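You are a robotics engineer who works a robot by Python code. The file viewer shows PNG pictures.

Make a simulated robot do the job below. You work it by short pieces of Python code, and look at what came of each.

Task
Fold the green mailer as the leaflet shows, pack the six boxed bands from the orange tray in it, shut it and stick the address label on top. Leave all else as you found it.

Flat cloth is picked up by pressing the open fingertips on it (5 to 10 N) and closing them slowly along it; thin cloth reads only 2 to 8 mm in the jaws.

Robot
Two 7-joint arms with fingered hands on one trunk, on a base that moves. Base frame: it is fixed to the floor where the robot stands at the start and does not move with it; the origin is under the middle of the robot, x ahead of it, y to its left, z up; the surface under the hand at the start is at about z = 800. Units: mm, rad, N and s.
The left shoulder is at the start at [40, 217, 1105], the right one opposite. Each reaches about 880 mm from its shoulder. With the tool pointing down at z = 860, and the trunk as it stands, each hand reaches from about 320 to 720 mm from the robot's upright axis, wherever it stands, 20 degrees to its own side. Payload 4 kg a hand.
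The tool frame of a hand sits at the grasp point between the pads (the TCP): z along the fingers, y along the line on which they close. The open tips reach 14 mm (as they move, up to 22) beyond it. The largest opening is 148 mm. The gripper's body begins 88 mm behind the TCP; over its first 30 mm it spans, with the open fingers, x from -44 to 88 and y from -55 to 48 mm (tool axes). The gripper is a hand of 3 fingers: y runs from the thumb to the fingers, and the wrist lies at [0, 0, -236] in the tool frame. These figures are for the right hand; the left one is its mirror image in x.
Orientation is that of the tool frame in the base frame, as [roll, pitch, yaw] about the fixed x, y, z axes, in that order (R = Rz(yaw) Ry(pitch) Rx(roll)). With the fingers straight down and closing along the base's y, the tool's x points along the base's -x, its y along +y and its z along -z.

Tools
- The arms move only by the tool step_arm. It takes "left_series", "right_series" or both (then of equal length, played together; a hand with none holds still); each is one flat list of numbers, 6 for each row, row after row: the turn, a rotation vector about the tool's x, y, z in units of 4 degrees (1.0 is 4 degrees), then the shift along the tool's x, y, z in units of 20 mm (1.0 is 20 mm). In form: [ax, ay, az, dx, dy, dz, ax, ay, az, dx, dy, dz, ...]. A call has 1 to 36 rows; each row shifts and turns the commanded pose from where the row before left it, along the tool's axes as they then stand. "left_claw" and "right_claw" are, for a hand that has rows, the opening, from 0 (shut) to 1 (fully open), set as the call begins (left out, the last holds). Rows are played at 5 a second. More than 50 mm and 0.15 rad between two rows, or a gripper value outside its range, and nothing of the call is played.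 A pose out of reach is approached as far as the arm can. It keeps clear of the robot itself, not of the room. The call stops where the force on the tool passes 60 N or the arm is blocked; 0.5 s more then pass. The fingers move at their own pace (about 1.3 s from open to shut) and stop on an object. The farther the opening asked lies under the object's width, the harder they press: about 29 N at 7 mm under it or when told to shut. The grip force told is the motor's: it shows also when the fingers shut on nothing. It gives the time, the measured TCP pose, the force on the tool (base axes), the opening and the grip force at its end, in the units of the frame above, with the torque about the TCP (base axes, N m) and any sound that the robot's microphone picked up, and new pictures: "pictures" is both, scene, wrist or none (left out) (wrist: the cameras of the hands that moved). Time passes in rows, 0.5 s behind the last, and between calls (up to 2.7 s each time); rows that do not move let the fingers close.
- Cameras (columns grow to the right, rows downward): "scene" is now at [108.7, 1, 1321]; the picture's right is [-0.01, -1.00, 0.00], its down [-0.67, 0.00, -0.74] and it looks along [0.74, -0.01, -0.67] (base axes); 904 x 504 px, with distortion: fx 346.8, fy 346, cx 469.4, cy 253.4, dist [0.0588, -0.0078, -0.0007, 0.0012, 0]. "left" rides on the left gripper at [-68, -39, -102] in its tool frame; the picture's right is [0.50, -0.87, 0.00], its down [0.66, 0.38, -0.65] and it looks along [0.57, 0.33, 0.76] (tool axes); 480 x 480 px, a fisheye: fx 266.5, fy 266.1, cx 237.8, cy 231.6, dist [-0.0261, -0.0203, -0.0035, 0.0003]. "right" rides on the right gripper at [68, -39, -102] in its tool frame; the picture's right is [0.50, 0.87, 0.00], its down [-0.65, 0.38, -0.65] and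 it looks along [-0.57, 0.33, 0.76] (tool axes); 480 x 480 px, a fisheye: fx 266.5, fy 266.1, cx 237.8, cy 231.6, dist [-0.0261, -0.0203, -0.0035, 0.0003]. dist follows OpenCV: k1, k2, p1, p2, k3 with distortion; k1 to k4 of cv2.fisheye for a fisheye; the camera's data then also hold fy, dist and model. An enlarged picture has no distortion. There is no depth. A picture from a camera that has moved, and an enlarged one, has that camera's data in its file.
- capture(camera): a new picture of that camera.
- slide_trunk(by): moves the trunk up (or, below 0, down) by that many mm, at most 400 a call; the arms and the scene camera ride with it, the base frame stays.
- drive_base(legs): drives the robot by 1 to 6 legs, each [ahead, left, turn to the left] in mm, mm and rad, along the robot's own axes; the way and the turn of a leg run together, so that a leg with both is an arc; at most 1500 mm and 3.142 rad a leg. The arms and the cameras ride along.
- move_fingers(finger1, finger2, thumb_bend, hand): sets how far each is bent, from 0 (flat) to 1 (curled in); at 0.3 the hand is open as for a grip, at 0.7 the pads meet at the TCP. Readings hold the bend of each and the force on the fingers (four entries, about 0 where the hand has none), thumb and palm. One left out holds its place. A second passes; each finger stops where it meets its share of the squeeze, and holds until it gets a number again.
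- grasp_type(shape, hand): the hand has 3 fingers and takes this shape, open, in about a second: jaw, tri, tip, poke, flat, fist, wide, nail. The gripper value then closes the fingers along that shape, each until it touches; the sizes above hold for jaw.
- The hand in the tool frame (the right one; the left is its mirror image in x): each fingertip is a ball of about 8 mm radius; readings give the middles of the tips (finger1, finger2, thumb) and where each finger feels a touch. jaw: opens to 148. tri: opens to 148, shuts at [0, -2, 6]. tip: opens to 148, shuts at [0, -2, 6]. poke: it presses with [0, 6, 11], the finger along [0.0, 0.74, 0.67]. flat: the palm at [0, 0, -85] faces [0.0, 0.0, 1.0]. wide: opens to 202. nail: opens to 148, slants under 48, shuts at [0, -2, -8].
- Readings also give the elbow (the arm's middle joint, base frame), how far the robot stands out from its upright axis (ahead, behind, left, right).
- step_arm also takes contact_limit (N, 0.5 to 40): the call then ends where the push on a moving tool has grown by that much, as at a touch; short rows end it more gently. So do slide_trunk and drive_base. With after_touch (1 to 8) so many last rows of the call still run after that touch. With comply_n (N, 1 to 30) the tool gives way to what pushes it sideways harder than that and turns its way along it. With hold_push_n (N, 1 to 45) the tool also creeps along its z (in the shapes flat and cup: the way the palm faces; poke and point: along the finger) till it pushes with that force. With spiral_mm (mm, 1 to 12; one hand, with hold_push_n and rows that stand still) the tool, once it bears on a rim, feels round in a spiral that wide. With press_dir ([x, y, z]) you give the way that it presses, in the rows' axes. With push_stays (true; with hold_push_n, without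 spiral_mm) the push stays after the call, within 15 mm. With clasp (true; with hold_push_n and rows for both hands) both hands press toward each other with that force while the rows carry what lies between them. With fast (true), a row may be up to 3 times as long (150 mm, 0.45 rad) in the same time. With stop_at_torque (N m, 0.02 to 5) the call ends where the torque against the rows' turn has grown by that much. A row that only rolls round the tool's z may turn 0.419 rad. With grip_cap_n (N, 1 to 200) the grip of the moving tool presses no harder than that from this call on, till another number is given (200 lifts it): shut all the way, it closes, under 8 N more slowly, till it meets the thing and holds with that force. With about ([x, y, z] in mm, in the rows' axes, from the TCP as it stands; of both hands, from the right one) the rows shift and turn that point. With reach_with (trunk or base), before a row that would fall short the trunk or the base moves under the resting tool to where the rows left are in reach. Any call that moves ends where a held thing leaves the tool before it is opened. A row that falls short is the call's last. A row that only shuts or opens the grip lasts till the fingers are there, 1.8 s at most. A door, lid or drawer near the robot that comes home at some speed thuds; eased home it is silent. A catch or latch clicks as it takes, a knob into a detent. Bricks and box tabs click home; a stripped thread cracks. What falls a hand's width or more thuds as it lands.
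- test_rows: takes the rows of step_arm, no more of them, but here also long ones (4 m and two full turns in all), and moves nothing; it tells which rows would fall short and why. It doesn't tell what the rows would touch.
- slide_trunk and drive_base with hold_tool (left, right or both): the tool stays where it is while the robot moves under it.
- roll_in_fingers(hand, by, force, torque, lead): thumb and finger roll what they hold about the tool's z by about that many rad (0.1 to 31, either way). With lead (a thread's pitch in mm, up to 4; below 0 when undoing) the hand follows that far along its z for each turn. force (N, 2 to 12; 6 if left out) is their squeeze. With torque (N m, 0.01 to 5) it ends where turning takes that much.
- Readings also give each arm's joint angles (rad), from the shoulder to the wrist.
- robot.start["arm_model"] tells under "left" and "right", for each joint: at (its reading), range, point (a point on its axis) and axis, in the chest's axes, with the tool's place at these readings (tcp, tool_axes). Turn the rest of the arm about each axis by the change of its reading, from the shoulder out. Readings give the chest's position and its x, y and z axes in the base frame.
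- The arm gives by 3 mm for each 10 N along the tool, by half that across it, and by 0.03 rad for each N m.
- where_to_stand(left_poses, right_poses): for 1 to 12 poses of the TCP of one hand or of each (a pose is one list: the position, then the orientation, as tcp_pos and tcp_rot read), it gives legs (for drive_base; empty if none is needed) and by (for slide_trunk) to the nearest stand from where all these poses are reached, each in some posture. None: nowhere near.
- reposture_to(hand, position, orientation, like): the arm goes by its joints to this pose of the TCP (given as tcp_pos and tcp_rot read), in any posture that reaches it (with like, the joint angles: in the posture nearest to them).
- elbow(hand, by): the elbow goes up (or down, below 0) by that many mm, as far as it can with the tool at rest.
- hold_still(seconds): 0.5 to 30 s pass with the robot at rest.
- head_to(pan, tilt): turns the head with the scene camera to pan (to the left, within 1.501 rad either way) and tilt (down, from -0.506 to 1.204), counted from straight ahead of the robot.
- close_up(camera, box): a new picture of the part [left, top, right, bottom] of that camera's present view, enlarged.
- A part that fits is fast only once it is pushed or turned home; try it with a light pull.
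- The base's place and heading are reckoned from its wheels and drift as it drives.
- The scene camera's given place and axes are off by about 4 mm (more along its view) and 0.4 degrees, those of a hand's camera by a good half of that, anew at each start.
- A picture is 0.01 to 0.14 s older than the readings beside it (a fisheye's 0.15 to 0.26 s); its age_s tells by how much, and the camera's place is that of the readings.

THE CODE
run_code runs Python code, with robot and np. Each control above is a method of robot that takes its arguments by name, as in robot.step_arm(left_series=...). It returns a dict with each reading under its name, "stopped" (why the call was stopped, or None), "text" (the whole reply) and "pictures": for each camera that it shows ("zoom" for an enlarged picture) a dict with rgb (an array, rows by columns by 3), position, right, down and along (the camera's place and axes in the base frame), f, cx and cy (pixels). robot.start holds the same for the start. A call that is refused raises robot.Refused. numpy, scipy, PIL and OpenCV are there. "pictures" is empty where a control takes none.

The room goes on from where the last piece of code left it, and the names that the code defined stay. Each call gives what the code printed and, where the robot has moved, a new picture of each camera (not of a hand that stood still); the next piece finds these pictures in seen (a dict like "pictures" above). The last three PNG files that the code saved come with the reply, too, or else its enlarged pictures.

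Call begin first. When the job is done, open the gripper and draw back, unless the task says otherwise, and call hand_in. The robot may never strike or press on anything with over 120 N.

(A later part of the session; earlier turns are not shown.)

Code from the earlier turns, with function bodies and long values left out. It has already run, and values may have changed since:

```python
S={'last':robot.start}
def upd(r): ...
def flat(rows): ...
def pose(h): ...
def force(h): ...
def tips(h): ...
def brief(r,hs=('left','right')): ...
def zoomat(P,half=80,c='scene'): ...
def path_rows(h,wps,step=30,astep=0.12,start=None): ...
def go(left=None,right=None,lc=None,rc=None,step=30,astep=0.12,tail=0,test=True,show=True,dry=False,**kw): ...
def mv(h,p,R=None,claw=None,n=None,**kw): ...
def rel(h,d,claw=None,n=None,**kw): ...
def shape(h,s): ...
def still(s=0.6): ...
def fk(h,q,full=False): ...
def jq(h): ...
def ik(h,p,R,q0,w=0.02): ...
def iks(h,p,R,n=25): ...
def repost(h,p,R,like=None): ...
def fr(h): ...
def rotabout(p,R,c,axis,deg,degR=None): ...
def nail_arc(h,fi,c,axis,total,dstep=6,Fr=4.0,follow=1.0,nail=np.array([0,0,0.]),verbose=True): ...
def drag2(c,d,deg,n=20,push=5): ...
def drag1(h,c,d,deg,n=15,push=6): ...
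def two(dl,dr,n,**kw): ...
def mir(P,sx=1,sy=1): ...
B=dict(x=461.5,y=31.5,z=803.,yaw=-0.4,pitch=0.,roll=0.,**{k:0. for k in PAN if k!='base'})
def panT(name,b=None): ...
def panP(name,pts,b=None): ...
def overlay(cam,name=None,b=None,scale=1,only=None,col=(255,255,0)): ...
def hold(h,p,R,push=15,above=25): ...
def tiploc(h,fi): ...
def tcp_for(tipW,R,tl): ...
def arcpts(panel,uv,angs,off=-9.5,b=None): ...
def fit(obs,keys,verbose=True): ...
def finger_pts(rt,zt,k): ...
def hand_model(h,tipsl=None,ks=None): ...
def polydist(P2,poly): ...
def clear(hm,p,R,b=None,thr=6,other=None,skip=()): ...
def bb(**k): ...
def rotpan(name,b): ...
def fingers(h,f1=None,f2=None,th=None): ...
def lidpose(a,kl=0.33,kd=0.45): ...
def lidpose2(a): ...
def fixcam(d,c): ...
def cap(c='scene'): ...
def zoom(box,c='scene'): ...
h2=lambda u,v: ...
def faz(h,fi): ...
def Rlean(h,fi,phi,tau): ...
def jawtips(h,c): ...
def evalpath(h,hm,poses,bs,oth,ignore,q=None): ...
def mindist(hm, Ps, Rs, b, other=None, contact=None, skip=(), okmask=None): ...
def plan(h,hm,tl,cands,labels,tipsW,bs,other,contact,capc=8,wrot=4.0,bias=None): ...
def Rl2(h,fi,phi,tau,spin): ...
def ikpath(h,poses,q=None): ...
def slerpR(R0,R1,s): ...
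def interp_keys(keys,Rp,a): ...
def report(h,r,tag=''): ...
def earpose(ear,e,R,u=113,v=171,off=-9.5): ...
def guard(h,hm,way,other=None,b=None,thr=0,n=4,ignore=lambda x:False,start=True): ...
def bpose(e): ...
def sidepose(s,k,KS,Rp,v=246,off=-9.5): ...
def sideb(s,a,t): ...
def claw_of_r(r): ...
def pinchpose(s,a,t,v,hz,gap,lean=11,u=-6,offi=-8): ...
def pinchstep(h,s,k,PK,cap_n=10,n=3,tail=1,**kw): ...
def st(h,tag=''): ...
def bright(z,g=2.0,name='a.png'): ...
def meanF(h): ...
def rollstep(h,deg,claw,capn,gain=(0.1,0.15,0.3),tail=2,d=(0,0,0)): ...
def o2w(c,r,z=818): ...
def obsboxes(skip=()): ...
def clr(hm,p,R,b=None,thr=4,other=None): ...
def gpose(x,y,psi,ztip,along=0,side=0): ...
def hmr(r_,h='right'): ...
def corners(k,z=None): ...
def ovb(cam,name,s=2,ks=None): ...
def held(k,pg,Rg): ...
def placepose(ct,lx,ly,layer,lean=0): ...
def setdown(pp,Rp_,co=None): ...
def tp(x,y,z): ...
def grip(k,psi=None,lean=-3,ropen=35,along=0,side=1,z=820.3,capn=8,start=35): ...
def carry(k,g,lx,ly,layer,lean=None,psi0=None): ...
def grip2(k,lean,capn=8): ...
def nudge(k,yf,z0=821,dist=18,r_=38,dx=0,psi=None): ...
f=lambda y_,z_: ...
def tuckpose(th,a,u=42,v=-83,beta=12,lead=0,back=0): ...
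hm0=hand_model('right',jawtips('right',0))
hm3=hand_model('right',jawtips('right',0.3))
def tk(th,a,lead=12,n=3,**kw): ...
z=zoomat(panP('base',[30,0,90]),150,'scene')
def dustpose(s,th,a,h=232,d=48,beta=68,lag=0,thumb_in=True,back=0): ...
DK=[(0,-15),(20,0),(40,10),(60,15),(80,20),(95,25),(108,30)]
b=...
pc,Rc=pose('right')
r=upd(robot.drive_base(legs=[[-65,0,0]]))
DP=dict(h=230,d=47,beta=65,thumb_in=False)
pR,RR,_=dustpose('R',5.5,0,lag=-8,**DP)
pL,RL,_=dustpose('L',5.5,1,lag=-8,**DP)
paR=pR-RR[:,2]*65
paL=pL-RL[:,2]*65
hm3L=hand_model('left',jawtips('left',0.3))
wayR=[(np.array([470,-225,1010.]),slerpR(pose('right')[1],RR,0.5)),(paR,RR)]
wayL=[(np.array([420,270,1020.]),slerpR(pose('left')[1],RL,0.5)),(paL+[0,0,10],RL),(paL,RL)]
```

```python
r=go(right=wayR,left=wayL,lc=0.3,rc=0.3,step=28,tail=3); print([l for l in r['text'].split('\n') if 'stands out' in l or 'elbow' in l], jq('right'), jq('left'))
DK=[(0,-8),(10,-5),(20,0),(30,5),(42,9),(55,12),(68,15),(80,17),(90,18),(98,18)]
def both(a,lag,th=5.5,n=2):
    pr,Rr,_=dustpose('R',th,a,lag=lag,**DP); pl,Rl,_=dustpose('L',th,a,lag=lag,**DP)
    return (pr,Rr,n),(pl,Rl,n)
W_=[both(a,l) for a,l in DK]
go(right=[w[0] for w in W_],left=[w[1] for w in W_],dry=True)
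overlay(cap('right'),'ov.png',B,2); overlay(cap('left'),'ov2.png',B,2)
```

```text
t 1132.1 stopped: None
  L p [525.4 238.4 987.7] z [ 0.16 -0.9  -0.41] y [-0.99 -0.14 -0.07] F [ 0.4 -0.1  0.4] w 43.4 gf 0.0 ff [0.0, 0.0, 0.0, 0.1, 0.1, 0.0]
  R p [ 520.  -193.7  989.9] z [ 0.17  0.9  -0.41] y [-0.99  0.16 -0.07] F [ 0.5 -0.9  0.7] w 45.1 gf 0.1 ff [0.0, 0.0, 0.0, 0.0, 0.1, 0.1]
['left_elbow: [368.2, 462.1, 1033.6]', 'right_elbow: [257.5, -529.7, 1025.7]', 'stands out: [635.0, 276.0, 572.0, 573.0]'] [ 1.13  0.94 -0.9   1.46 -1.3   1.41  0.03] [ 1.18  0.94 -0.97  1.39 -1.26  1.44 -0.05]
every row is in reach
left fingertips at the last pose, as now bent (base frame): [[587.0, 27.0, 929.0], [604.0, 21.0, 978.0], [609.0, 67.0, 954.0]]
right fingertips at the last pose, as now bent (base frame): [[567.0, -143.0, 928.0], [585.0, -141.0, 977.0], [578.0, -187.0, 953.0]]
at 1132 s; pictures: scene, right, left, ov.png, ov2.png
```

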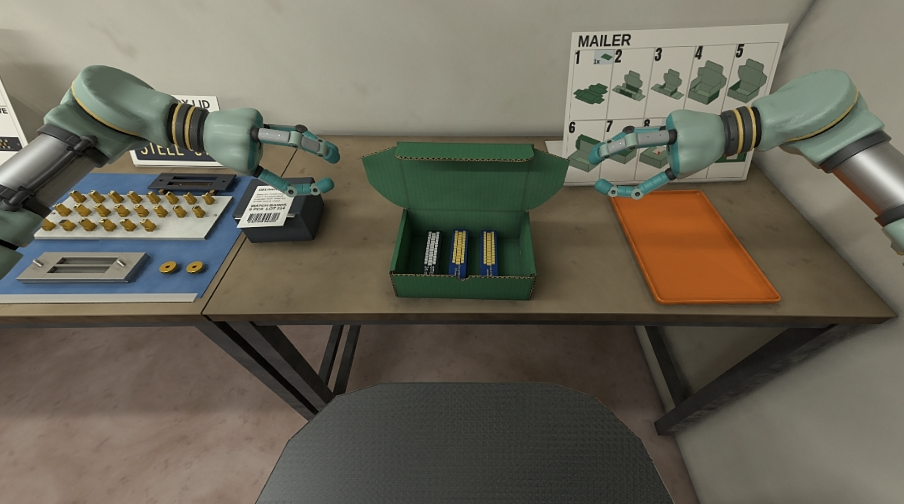

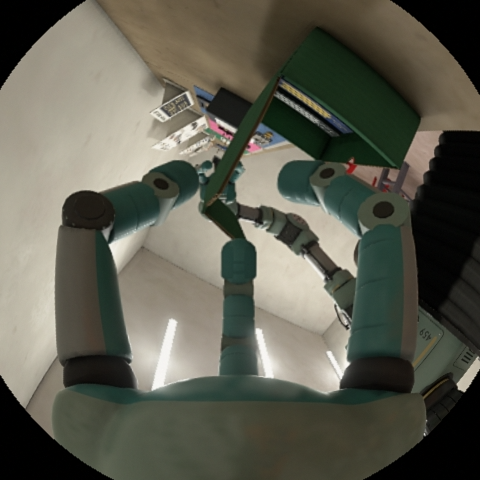

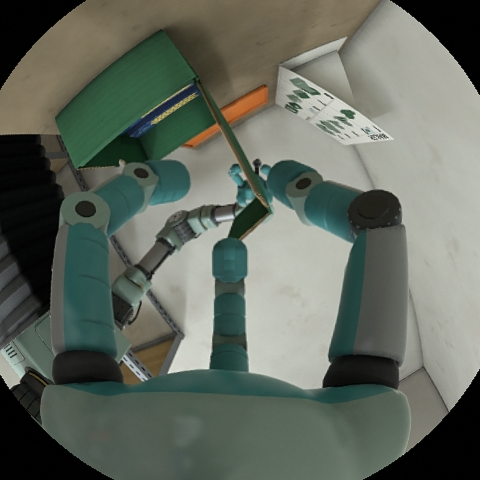

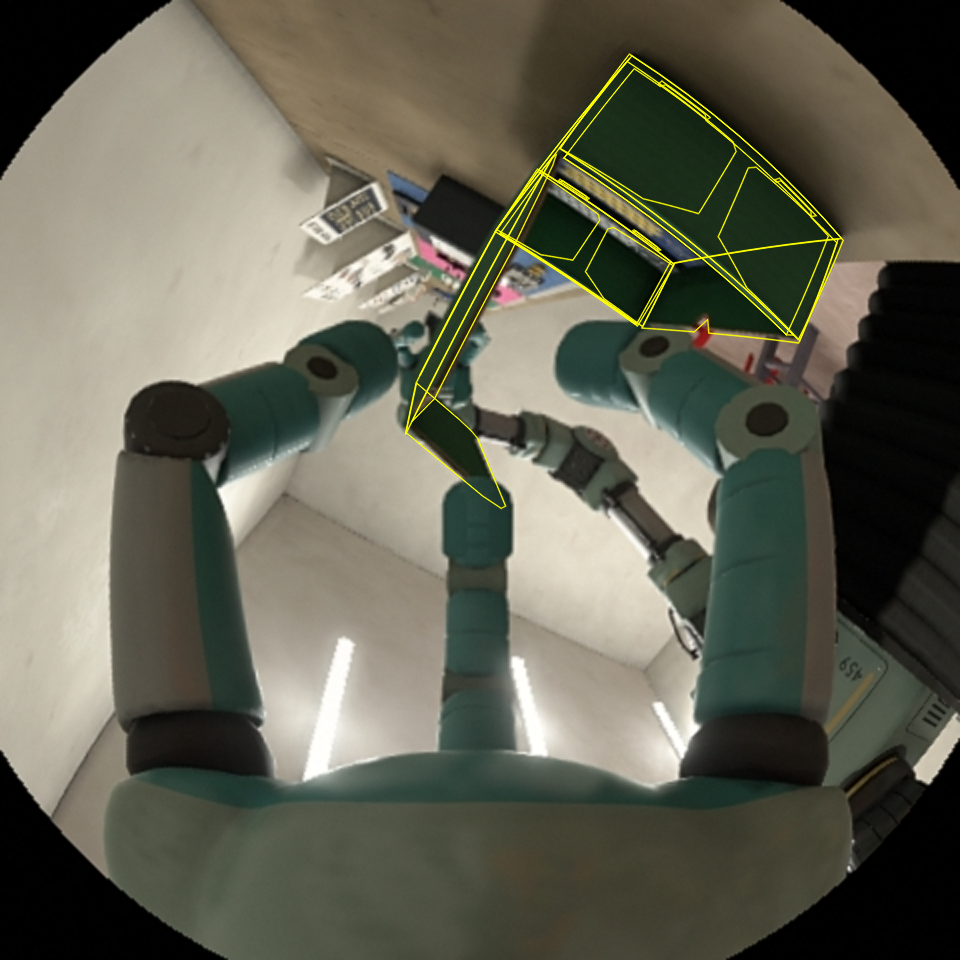

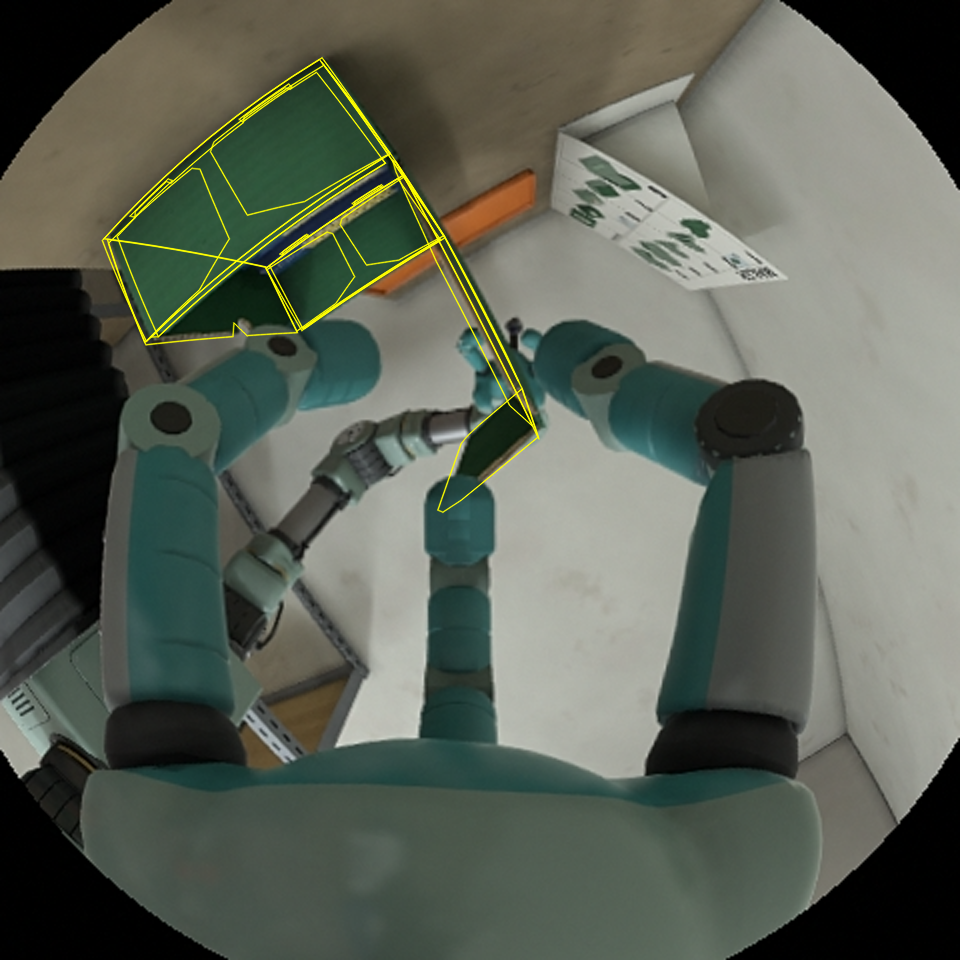

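```python
DP['d']=45
wr,wl=both(0.5,-8,n=4)
r=go(right=[(wr[0]-wr[1][:,2]*30,wr[1]),wr],left=[(wl[0]-wl[1][:,2]*30,wl[1]),wl],contact_limit=3,show=False); st('right','R in'); st('left','L in')
if not r['stopped']:
    r=upd(robot.step_arm(right_series=[0]*6*5,left_series=[0]*6*5,right_claw=0,left_claw=0,grip_cap_n=17)); st('right','R pinch'); st('left','L pinch'); print(r.get('right_touch'),r.get('left_touch'))
    def dk(a,lag,th=5.5,n=3):
        wr,wl=both(a,lag,th,n)
        r=go(right=[wr],left=[wl],show=False); st('right','R a%d'%a); st('left','L a%d'%a)
        return r,max(np.linalg.norm(force('right')),np.linalg.norm(force('left')))
    for a,l in [(10,-5),(20,-2),(30,2),(42,7)]:
        r,fm=dk(a,l,th=7 if a>10 else 6)
        if r['stopped'] or fm>12: break
    b=bb(lid=7,dustL=a,dustR=a)
    overlay(cap('scene'),'ov.png',b,2); overlay(cap('right'),'ov2.png',b,2)
```

```text
R in p [ 533.2 -134.1  957.8] w 45.1 gf 0.1 [0.1, 0.1, 0.1, 0.0, 0.1, 0.0] F [ 0.1 -0.3 -0.8]  []
L in p [536.6 174.1 960.1] w 43.4 gf 0.1 [0.0, 0.0, 0.0, 0.1, 0.0, 0.1] F [-0.  -0.7 -0.4]  []
R pinch p [ 532.9 -133.6  957.6] w 3.6 gf 17.0 [0.0, 0.0, 0.0, 0.0, 14.9, 0.0] F [-0.5  0.5  0.1]  []
L pinch p [536.4 173.  959.7] w 1.6 gf 16.7 [0.0, 0.1, 0.0, 0.1, 16.4, 0.1] F [ 0.2 -0.2  0. ]  []
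[None, None, [0.5, -4.5, 5.4]] [None, None, [-0.4, -5.4, 5.0]]
R a10 p [ 524.8 -132.9  958.5] w 3.9 gf 16.9 [0.1, 0.0, 0.1, 0.0, 15.1, 0.0] F [-0.3  4.  -2. ]  []
L a10 p [529.1 174.6 960.1] w 1.2 gf 16.6 [0.0, 0.0, 0.0, 0.0, 16.2, 0.1] F [ 0.  -3.8 -0.2]  []
R a20 p [ 513.5 -131.5  959. ] w 3.6 gf 17.6 [0.0, 0.0, 0.0, 0.0, 15.5, 0.0] F [ 1.2  2.  -2.3]  []
L a20 p [519.1 172.8 958.5] w 1.2 gf 17.0 [0.0, 0.0, 0.1, 0.0, 16.5, 0.1] F [ 1.2 -2.7 -0.6]  []
R a30 p [ 505.9 -128.6  959. ] w 3.6 gf 17.0 [0.0, 0.0, 0.0, 0.0, 16.6, 0.0] F [ 0.9 -2.3 -0.6]  []
L a30 p [512.4 171.  955.8] w 1.4 gf 17.4 [0.1, 0.0, 0.0, 0.0, 17.3, 0.0] F [ 1.9  2.7 -0.5]  []
R a42 p [ 498.5 -121.7  954.7] w 3.6 gf 16.7 [0.0, 0.0, 0.1, 0.0, 18.5, 0.0] F [ 0.  -6.5 -0.3]  []
L a42 p [502.  167.1 956.5] w 1.5 gf 17.2 [0.0, 0.0, 0.0, 0.1, 18.8, 0.0] F [ 0.1  5.1 -0.2]  []
at 1143 s; pictures: scene, right, left, ov.png, ov2.png
```

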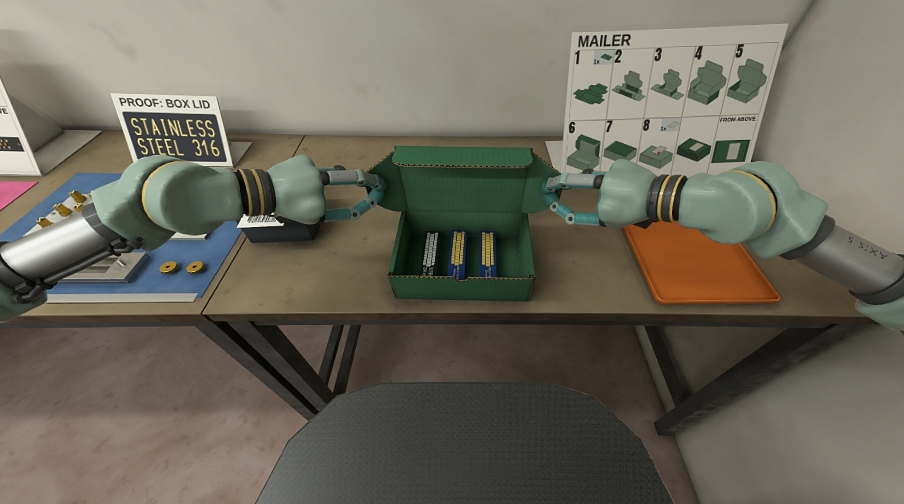

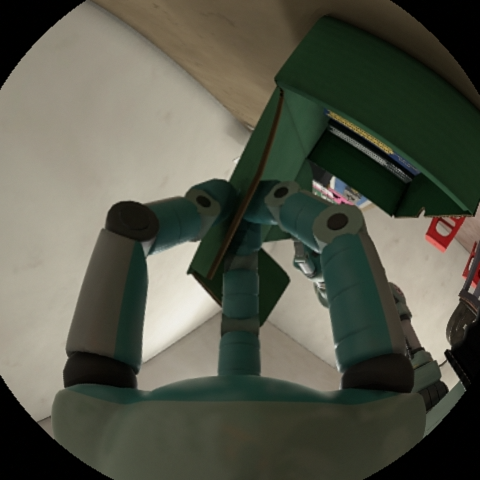

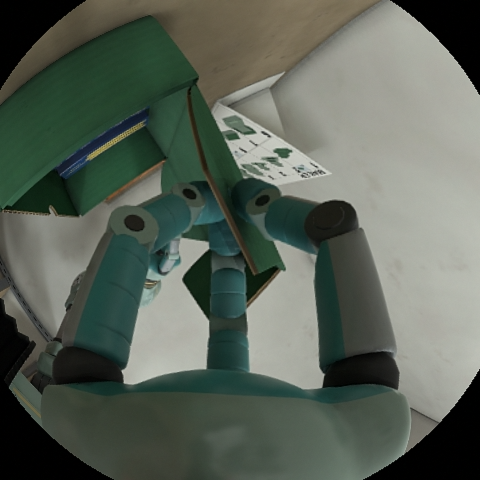

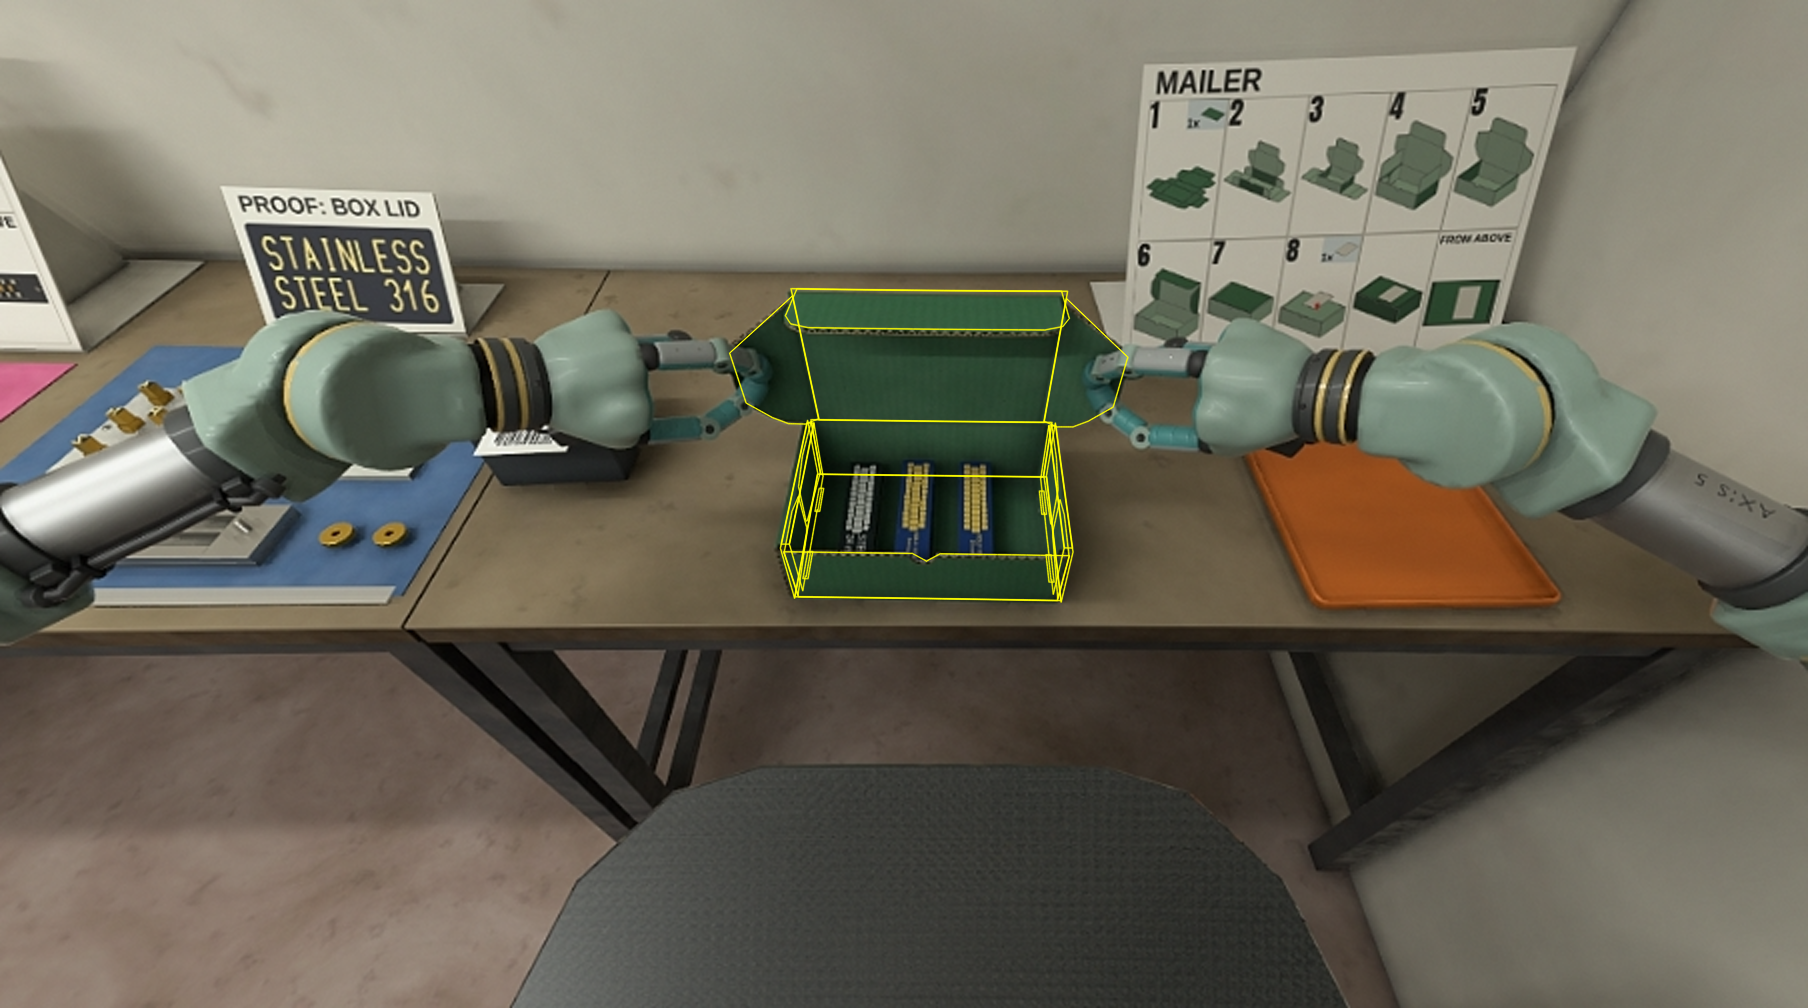

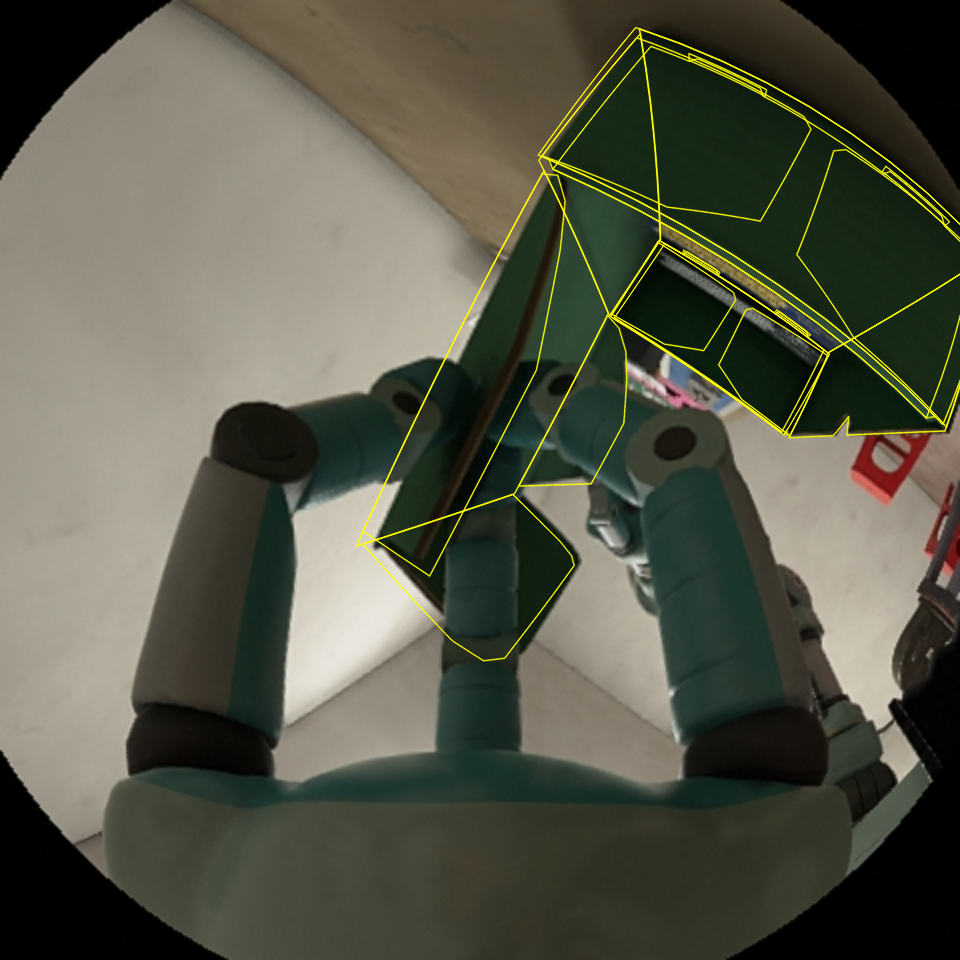

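```python
for a,l in [(55,11),(68,14),(80,16)]:
    r,fm=dk(a,l,th=6)
    if r['stopped'] or fm>12: break
b=bb(lid=7,dustL=a,dustR=a)
overlay(cap('scene'),'ov.png',b,2); overlay(cap('right'),'ov2.png',b,2); overlay(cap('left'),'ov3.png',b,2)
```

```text
R a55 p [ 493.9 -113.4  958.1] w 3.5 gf 16.7 [0.1, 0.0, 0.0, 0.0, 19.6, 0.0] F [ 0.1 -4.5 -0.2]  []
L a55 p [496.8 155.8 957.9] w 1.7 gf 17.6 [0.1, 0.0, 0.1, 0.0, 21.0, 0.0] F [-1.5  5.8  1.3]  []
R a68 p [ 489.  -103.4  957.1] w 3.5 gf 16.8 [0.1, 0.0, 0.0, 0.0, 20.8, 0.0] F [-0.6 -4.9  0.5]  []
L a68 p [493.3 145.3 957.1] w 1.8 gf 17.1 [0.0, 0.1, 0.0, 0.0, 20.6, 0.1] F [-1.   4.5  2.4]  []
Traceback (most recent call last):
  File "code160", line 2, in <module>
    r,fm=dk(a,l,th=6)
         ~~^^^^^^^^^^
  File "code159", line 8, in dk
    r=go(right=[wr],left=[wl],show=False); st('right','R a%d'%a); st('left','L a%d'%a)
  File "code11", line 47, in go
    if 'short' in t: raise RuntimeError('TEST: '+t)
                     ^^^^^^^^^^^^^^^^^^^^^^^^^^^^^^
RuntimeError: TEST: left hand would fall short: row 2, 3 (row 2: joint 5 at its end (1 is at the shoulder); short by 3.0 mm and 0.052 rad; another posture of the arm reaches the last pose; with reach_with the robot looks for a place from which the rows are in reach)
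right hand would fall short: row 1, 2, 3 (row 1: joint 5 at its end (1 is at the shoulder); short by 4.0 mm and 0.07 rad; another posture of the arm reaches the last pose; with reach_with the robot looks for a place from which the rows are in reach)
left fingertips at the last pose, as now bent (base frame): [[598.0, 49.0, 950.0], [601.0, 48.0, 959.0], [608.0, 60.0, 954.0]]
right fingertips at the last pose, as now bent (base frame): [[571.0, -165.0, 949.0], [575.0, -164.0, 959.0], [578.0, -177.0, 954.0]]
at 1146 s; pictures: scene, right, left
```

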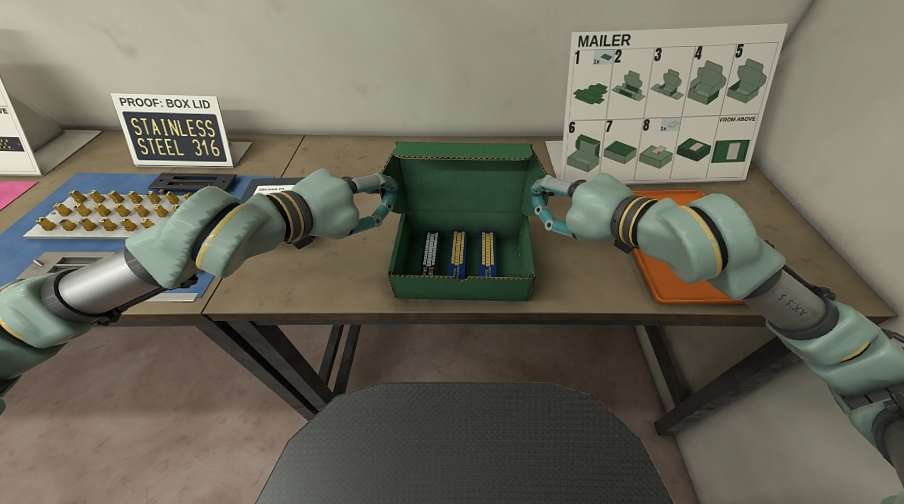

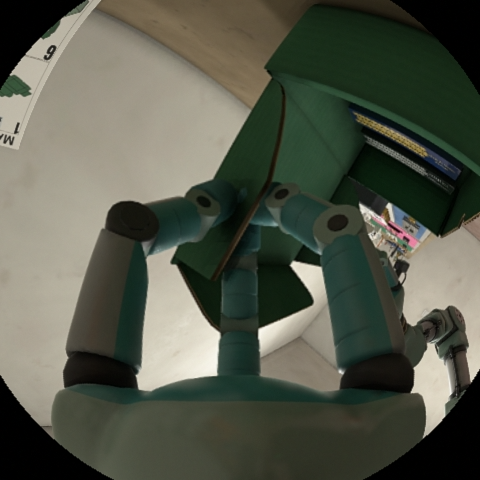

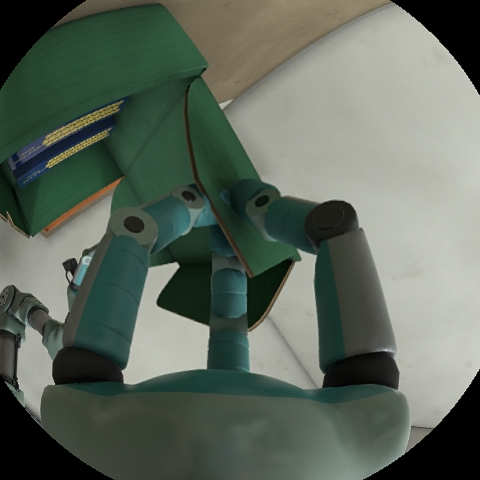

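```python
print(jq('right'),jq('left'),S['last']['right_elbow'],S['last']['left_elbow'])
for h in ('right','left'):
    r=upd(robot.elbow(hand=h,by=150)); st(h); print(jq(h),r[h+'_elbow'],r['stands out'])
W_=[both(a,l,6,3) for a,l in [(80,17),(90,19),(100,21)]]
go(right=[w[0] for w in W_],left=[w[1] for w in W_],dry=True)
```

```text
[ 0.71  0.8  -0.68  2.33 -2.86  1.23  1.77] [ 0.9   0.95 -0.95  2.31 -2.82  1.01  2.  ] [238.6, -490.2, 916.5] [340.3, 462.3, 975.7]
 p [ 488.9 -103.3  957. ] w 3.5 gf 16.7 [0.1, 0.0, 0.1, 0.0, 20.8, 0.0] F [-0.6 -5.7 -0.3]  []
[ 0.71  0.8  -0.68  2.33 -2.86  1.23  1.77] [238.6, -490.2, 916.5] [560.0, 276.0, 573.0, 542.0]
 p [493.3 144.8 957.1] w 1.8 gf 17.0 [0.0, 0.0, 0.1, 0.0, 21.0, 0.1] F [-0.6  4.6  2.8]  []
[ 0.98  0.97 -1.06  2.31 -2.86  0.97  2.1 ] [341.2, 468.6, 991.4] [560.0, 276.0, 577.0, 542.0]
left hand would fall short: row 3, 4, 5 (row 3: joint 5 at its end (1 is at the shoulder); short by 3.0 mm and 0.052 rad; another posture of the arm reaches the last pose; with reach_with the robot looks for a place from which the rows are in reach)
right hand would fall short: row 1, 2, 3, 7, 8, 9 (row 1: joint 5 at its end (1 is at the shoulder); short by 4.0 mm and 0.052 rad; another posture of the arm reaches the last pose; with reach_with the robot looks for a place from which the rows are in reach)
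left fingertips at the last pose, as now bent (base frame): [[597.0, 33.0, 950.0], [601.0, 33.0, 960.0], [604.0, 46.0, 954.0]]
right fingertips at the last pose, as now bent (base frame): [[574.0, -148.0, 949.0], [579.0, -149.0, 959.0], [578.0, -162.0, 954.0]]
at 1147 s; pictures: scene
```

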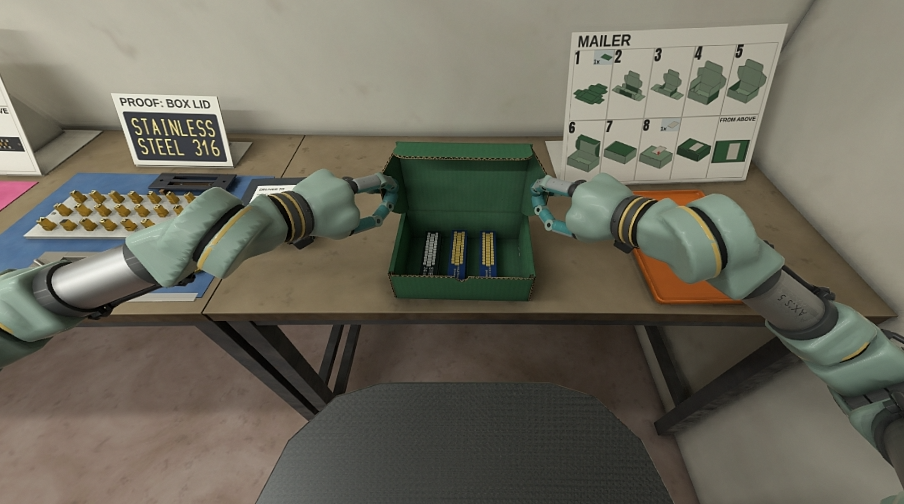

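```python
print(tips('right').round(1),tips('left').round(1))
_,RRf,_=dustpose('R',6,66,lag=16,**DP); _,RLf,_=dustpose('L',6,66,lag=16,**DP)
def thumbpush(s,a,R,rr,th=6,h=229,d=45,off=-7):
    sy=1 if s=='L' else -1; b=bb(lid=th,dustL=a,dustR=a)
    return tcp_for(panP('dust'+s,[h,sy*(105.5+d),off],b),R,np.array([0,-rr,6.])),R,b
rr=22
for a in (66,80,90,100):
    p,R,b=thumbpush('R',a,RRf,rr); print(a,p.round(1),(p+R@[0,-rr,6]).round(1),clr(hmr(rr),p,R,b,thr=8))
def tpush(a,n=3,claw=None,**kw):
    pr,Rr,b=thumbpush('R',a,RRf,rr,**kw); pl,Rl,_=thumbpush('L',a,RLf,rr,**kw)
    r=go(right=[(pr,Rr,n)],left=[(pl,Rl,n)],lc=claw,rc=claw,show=False,grip_cap_n=200 if claw else 17); st('right','R a%d'%a); st('left','L a%d'%a); return r,b
W_=[(thumbpush('R',a,RRf,rr)[:2],thumbpush('L',a,RLf,rr)[:2]) for a in (66,80,90,100)]
go(right=[w[0] for w in W_],left=[w[1] for w in W_],dry=True)
```

```text
[[ 487.3  -97.9  949.4]
 [ 491.7  -95.4  959.8]
 [ 497.6 -108.   955.9]] [[492.3 139.5 951.3]
 [496.5 137.7 960.1]
 [503.2 148.7 955.8]]
66 [477.5 -95.  955.1] [ 495.7 -108.7  954. ] [('dustR', 'f2d', -4)]
80 [472.8 -85.  954.7] [491.1 -98.6 953.6] [('dustR', 'f2d', -4)]
90 [471.  -77.2 954.6] [489.3 -90.9 953.5] [('dustR', 'f2d', -4)]
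100 [470.6 -69.3 954.5] [488.9 -83.  953.4] [('dustR', 'f2d', -3), ('dustR', 'f0d', 7)]
right hand would fall short: row 3, 4 (row 3: joint 5 at its end (1 is at the shoulder); short by 5.0 mm and 0.0 rad; another posture of the arm reaches the last pose; with reach_with the robot looks for a place from which the rows are in reach)
left fingertips at the last pose, as now bent (base frame): [[579.0, 29.0, 948.0], [582.0, 26.0, 958.0], [591.0, 36.0, 952.0]]
right fingertips at the last pose, as now bent (base frame): [[558.0, -140.0, 947.0], [562.0, -138.0, 957.0], [568.0, -150.0, 953.0]]
at 1147 s; pictures: scene
```

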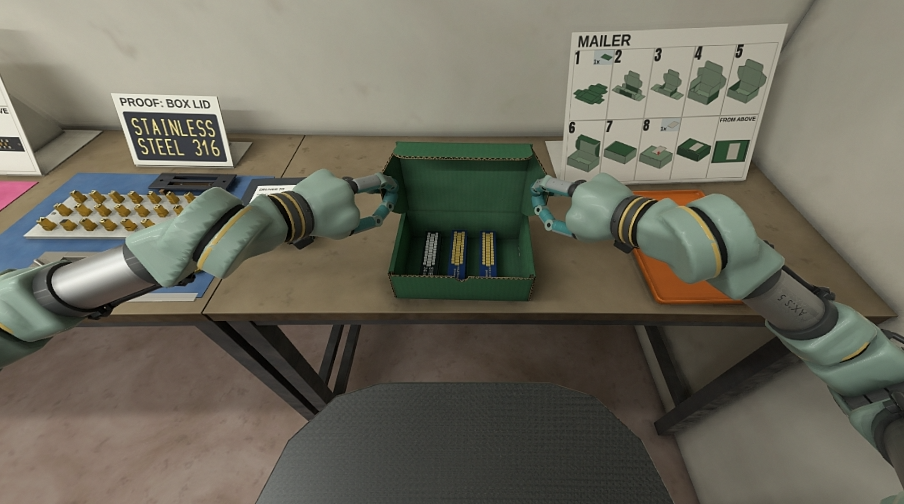

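```python
_,RRf,_=dustpose('R',6,66,lag=23,**DP); _,RLf,_=dustpose('L',6,66,lag=23,**DP)
W_=[(thumbpush('R',a,RRf,rr)[:2],thumbpush('L',a,RLf,rr)[:2]) for a in (64,80,90,102)]
t=robot.test_rows(right_series=flat(path_rows('right',[w[0] for w in W_])),left_series=flat(path_rows('left',[w[1] for w in W_])))['text']; print(t)
if 'short' not in t:
    r,b=tpush(63,n=4,claw=claw_of_r(rr))
    for a in (75,85,93):
        r,b=tpush(a,n=2)
    print(r.get('right_touch'),r.get('left_touch'))
    b['lid']=7
    overlay(zoomat(panP('base',[30,0,110]),150,'scene'),'ov.png',b,2); overlay(cap('right'),'ov2.png',b,2)
```

```text
every row is in reach
left fingertips at the last pose, as now bent (base frame): [[577.0, 30.0, 948.0], [580.0, 27.0, 957.0], [590.0, 36.0, 952.0]]
right fingertips at the last pose, as now bent (base frame): [[556.0, -141.0, 947.0], [560.0, -138.0, 956.0], [567.0, -150.0, 953.0]]
R a63 p [476.6 -98.6 954.6] w 36.1 gf 0.1 [0.0, 0.1, 0.0, 0.1, 0.9, 0.0] F [ 0.6 -1.4 -1. ]  []
L a63 p [480.8 141.6 954.3] w 37.9 gf 0.1 [0.1, 0.0, 0.0, 0.0, 1.3, 0.0] F [0.3 1.5 0.1]  []
R a75 p [474.2 -93.1 953.8] w 29.3 gf 0.0 [0.1, 0.1, 0.0, 0.0, 2.3, 0.1] F [ 0.5 -3.  -0.1]  []
L a75 p [476.3 133.6 955.2] w 29.6 gf 0.0 [0.1, 0.1, 0.0, 0.0, 2.1, 0.0] F [-0.2  1.2 -0.8]  []
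R a85 p [469.8 -81.2 955.3] w 30.9 gf 0.1 [0.0, 0.0, 0.0, 0.0, 2.3, 0.0] F [-0.2 -2.7 -1.3]  []
L a85 p [474.6 128.8 953. ] w 30.9 gf 0.1 [0.0, 0.0, 0.0, 0.1, 2.2, 0.0] F [ 1.   2.4 -0.1]  []
R a93 p [467.1 -78.  955.9] w 30.9 gf 0.1 [0.0, 0.1, 0.0, 0.1, 2.4, 0.0] F [ 1.5 -3.6 -1. ]  []
L a93 p [471.1 120.5 956.3] w 30.9 gf 0.1 [0.0, 0.0, 0.0, 0.0, 2.3, 0.0] F [ 0.2  1.7 -0.8]  []
[None, None, [-2.3, -19.2, 10.6]] [None, None, [2.1, -20.3, 10.9]]
at 1152 s; pictures: scene, right, left, ov.png, ov2.png
```

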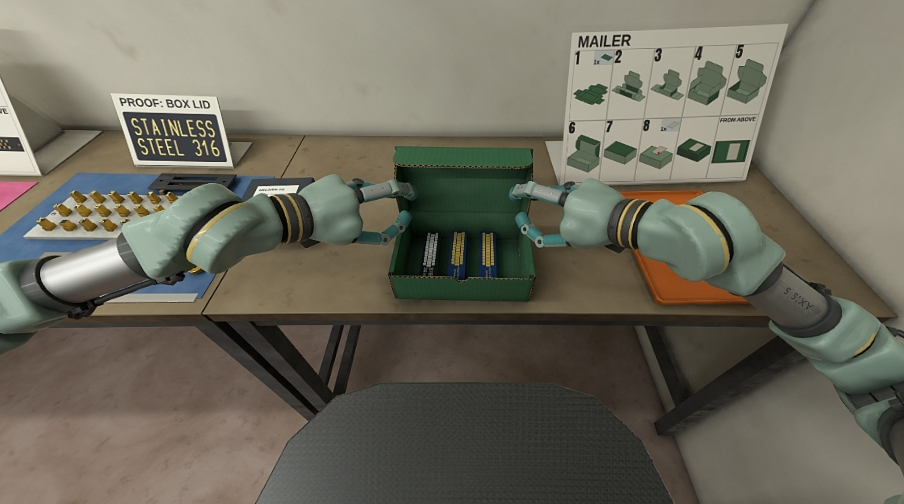

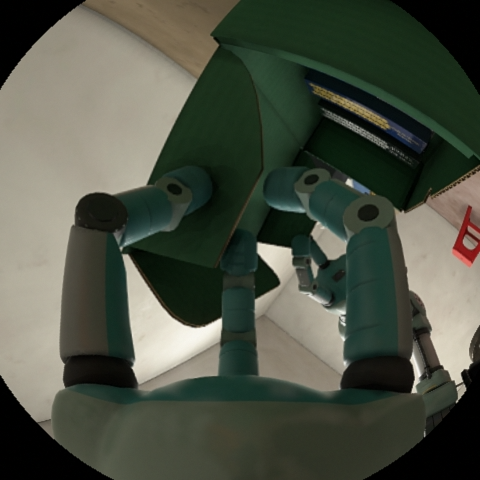

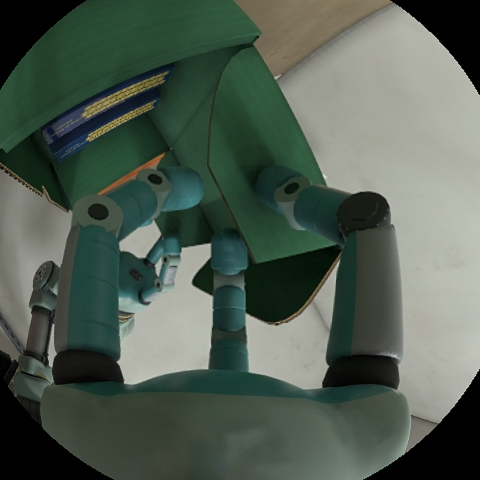

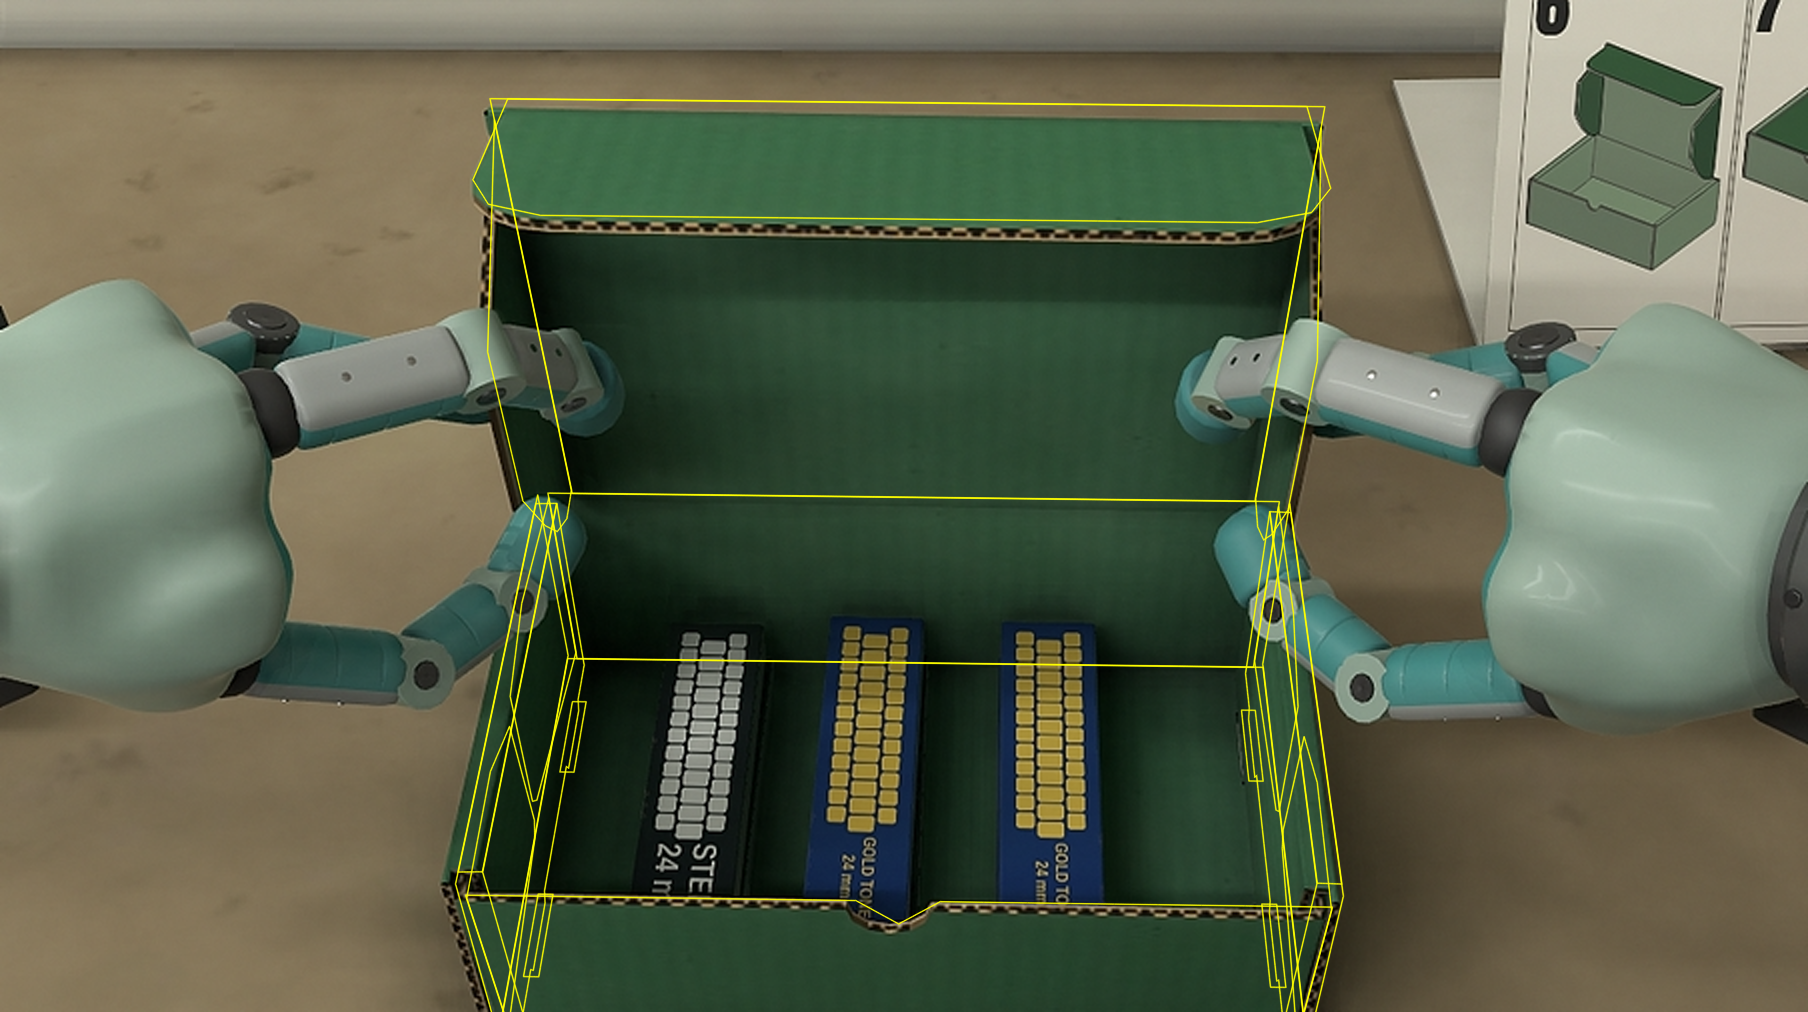

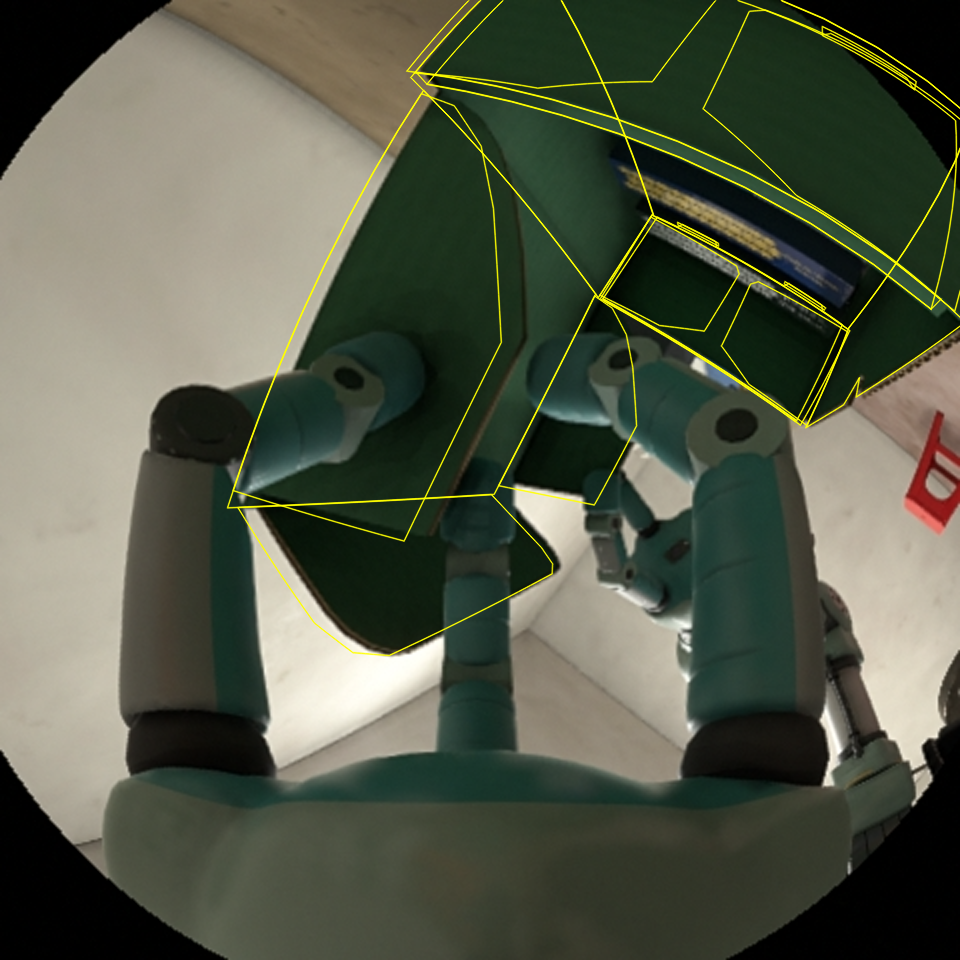

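```python
r,b=tpush(102,n=2); still(1.5); st('right'); st('left')
for a in (88,74,60):
    r,b=tpush(a,n=2)
pr,Rr=pose('right'); pl,Rl=pose('left')
dR=panT('dustR',bb(dustR=60))[0][:,1]*-1; dL=panT('dustL',bb(dustL=60))[0][:,1]
dR[2]=0.2;dL[2]=0.2
r=go(right=[(pr+dR*40,Rr,4),(pr+dR*45+[0,-50,10],Rr)],left=[(pl+dL*40,Rl,4),(pl+dL*45+[0,50,10],Rl)],tail=2,show=False); st('right'); st('left')
B.update(y=23.2,x=465.5,lid=7,dustL=68,dustR=68)
overlay(zoomat(panP('base',[30,0,110]),150,'scene'),'ov.png',B,2); overlay(cap('right'),'ov2.png',B,2)
```

```text
R a102 p [471.1 -68.6 954.5] w 30.0 gf 0.0 [0.0, 0.0, 0.1, 0.1, 2.8, 0.0] F [-0.2 -3.1  1.6]  []
L a102 p [471.2 114.5 954.9] w 30.8 gf 0.1 [0.1, 0.0, 0.0, 0.1, 2.6, 0.0] F [-0.6  2.6  0.8]  []
 p [472.2 -68.4 953.6] w 30.5 gf 0.1 [0.0, 0.0, 0.0, 0.0, 2.1, 0.0] F [-0.6 -2.4  1. ]  []
 p [471.1 114.1 954.6] w 31.8 gf 0.0 [0.1, 0.0, 0.0, 0.0, 1.7, 0.0] F [-0.4  2.2  0.7]  []
R a88 p [469.  -80.5 954.2] w 30.2 gf 0.0 [0.0, 0.0, 0.1, 0.0, 0.6, 0.0] F [-0.1 -0.3  0. ]  []
L a88 p [475.5 124.6 954.1] w 30.6 gf 0.0 [0.0, 0.0, 0.1, 0.1, 0.7, 0.0] F [-0.5  0.7 -1. ]  []
R a74 p [473.6 -91.9 954.6] w 30.1 gf 0.0 [0.1, 0.1, 0.0, 0.1, 0.1, 0.0] F [ 0.2 -0.1 -0.7]  []
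L a74 p [474.1 135.5 955.6] w 29.7 gf 0.0 [0.0, 0.1, 0.0, 0.0, 0.1, 0.0] F [-0.4 -0.8 -0.3]  []
R a60 p [ 477.2 -101.8  955.2] w 30.1 gf 0.1 [0.1, 0.1, 0.1, 0.0, 0.0, 0.0] F [ 0.2 -0.2 -0.3]  []
L a60 p [483.6 144.7 955.4] w 29.3 gf 0.1 [0.0, 0.0, 0.0, 0.0, 0.1, 0.1] F [-0.2  0.1 -0.4]  []
 p [ 439.  -174.9  973.6] w 30.1 gf 0.1 [0.1, 0.0, 0.0, 0.0, 0.0, 0.0] F [-0.2 -0.2 -0. ]  []
 p [445.2 220.3 972.1] w 29.2 gf 0.1 [0.0, 0.0, 0.1, 0.0, 0.0, 0.0] F [ 0.  -0.1  0.3]  []
at 1160 s; pictures: scene, right, left, ov.png, ov2.png
```

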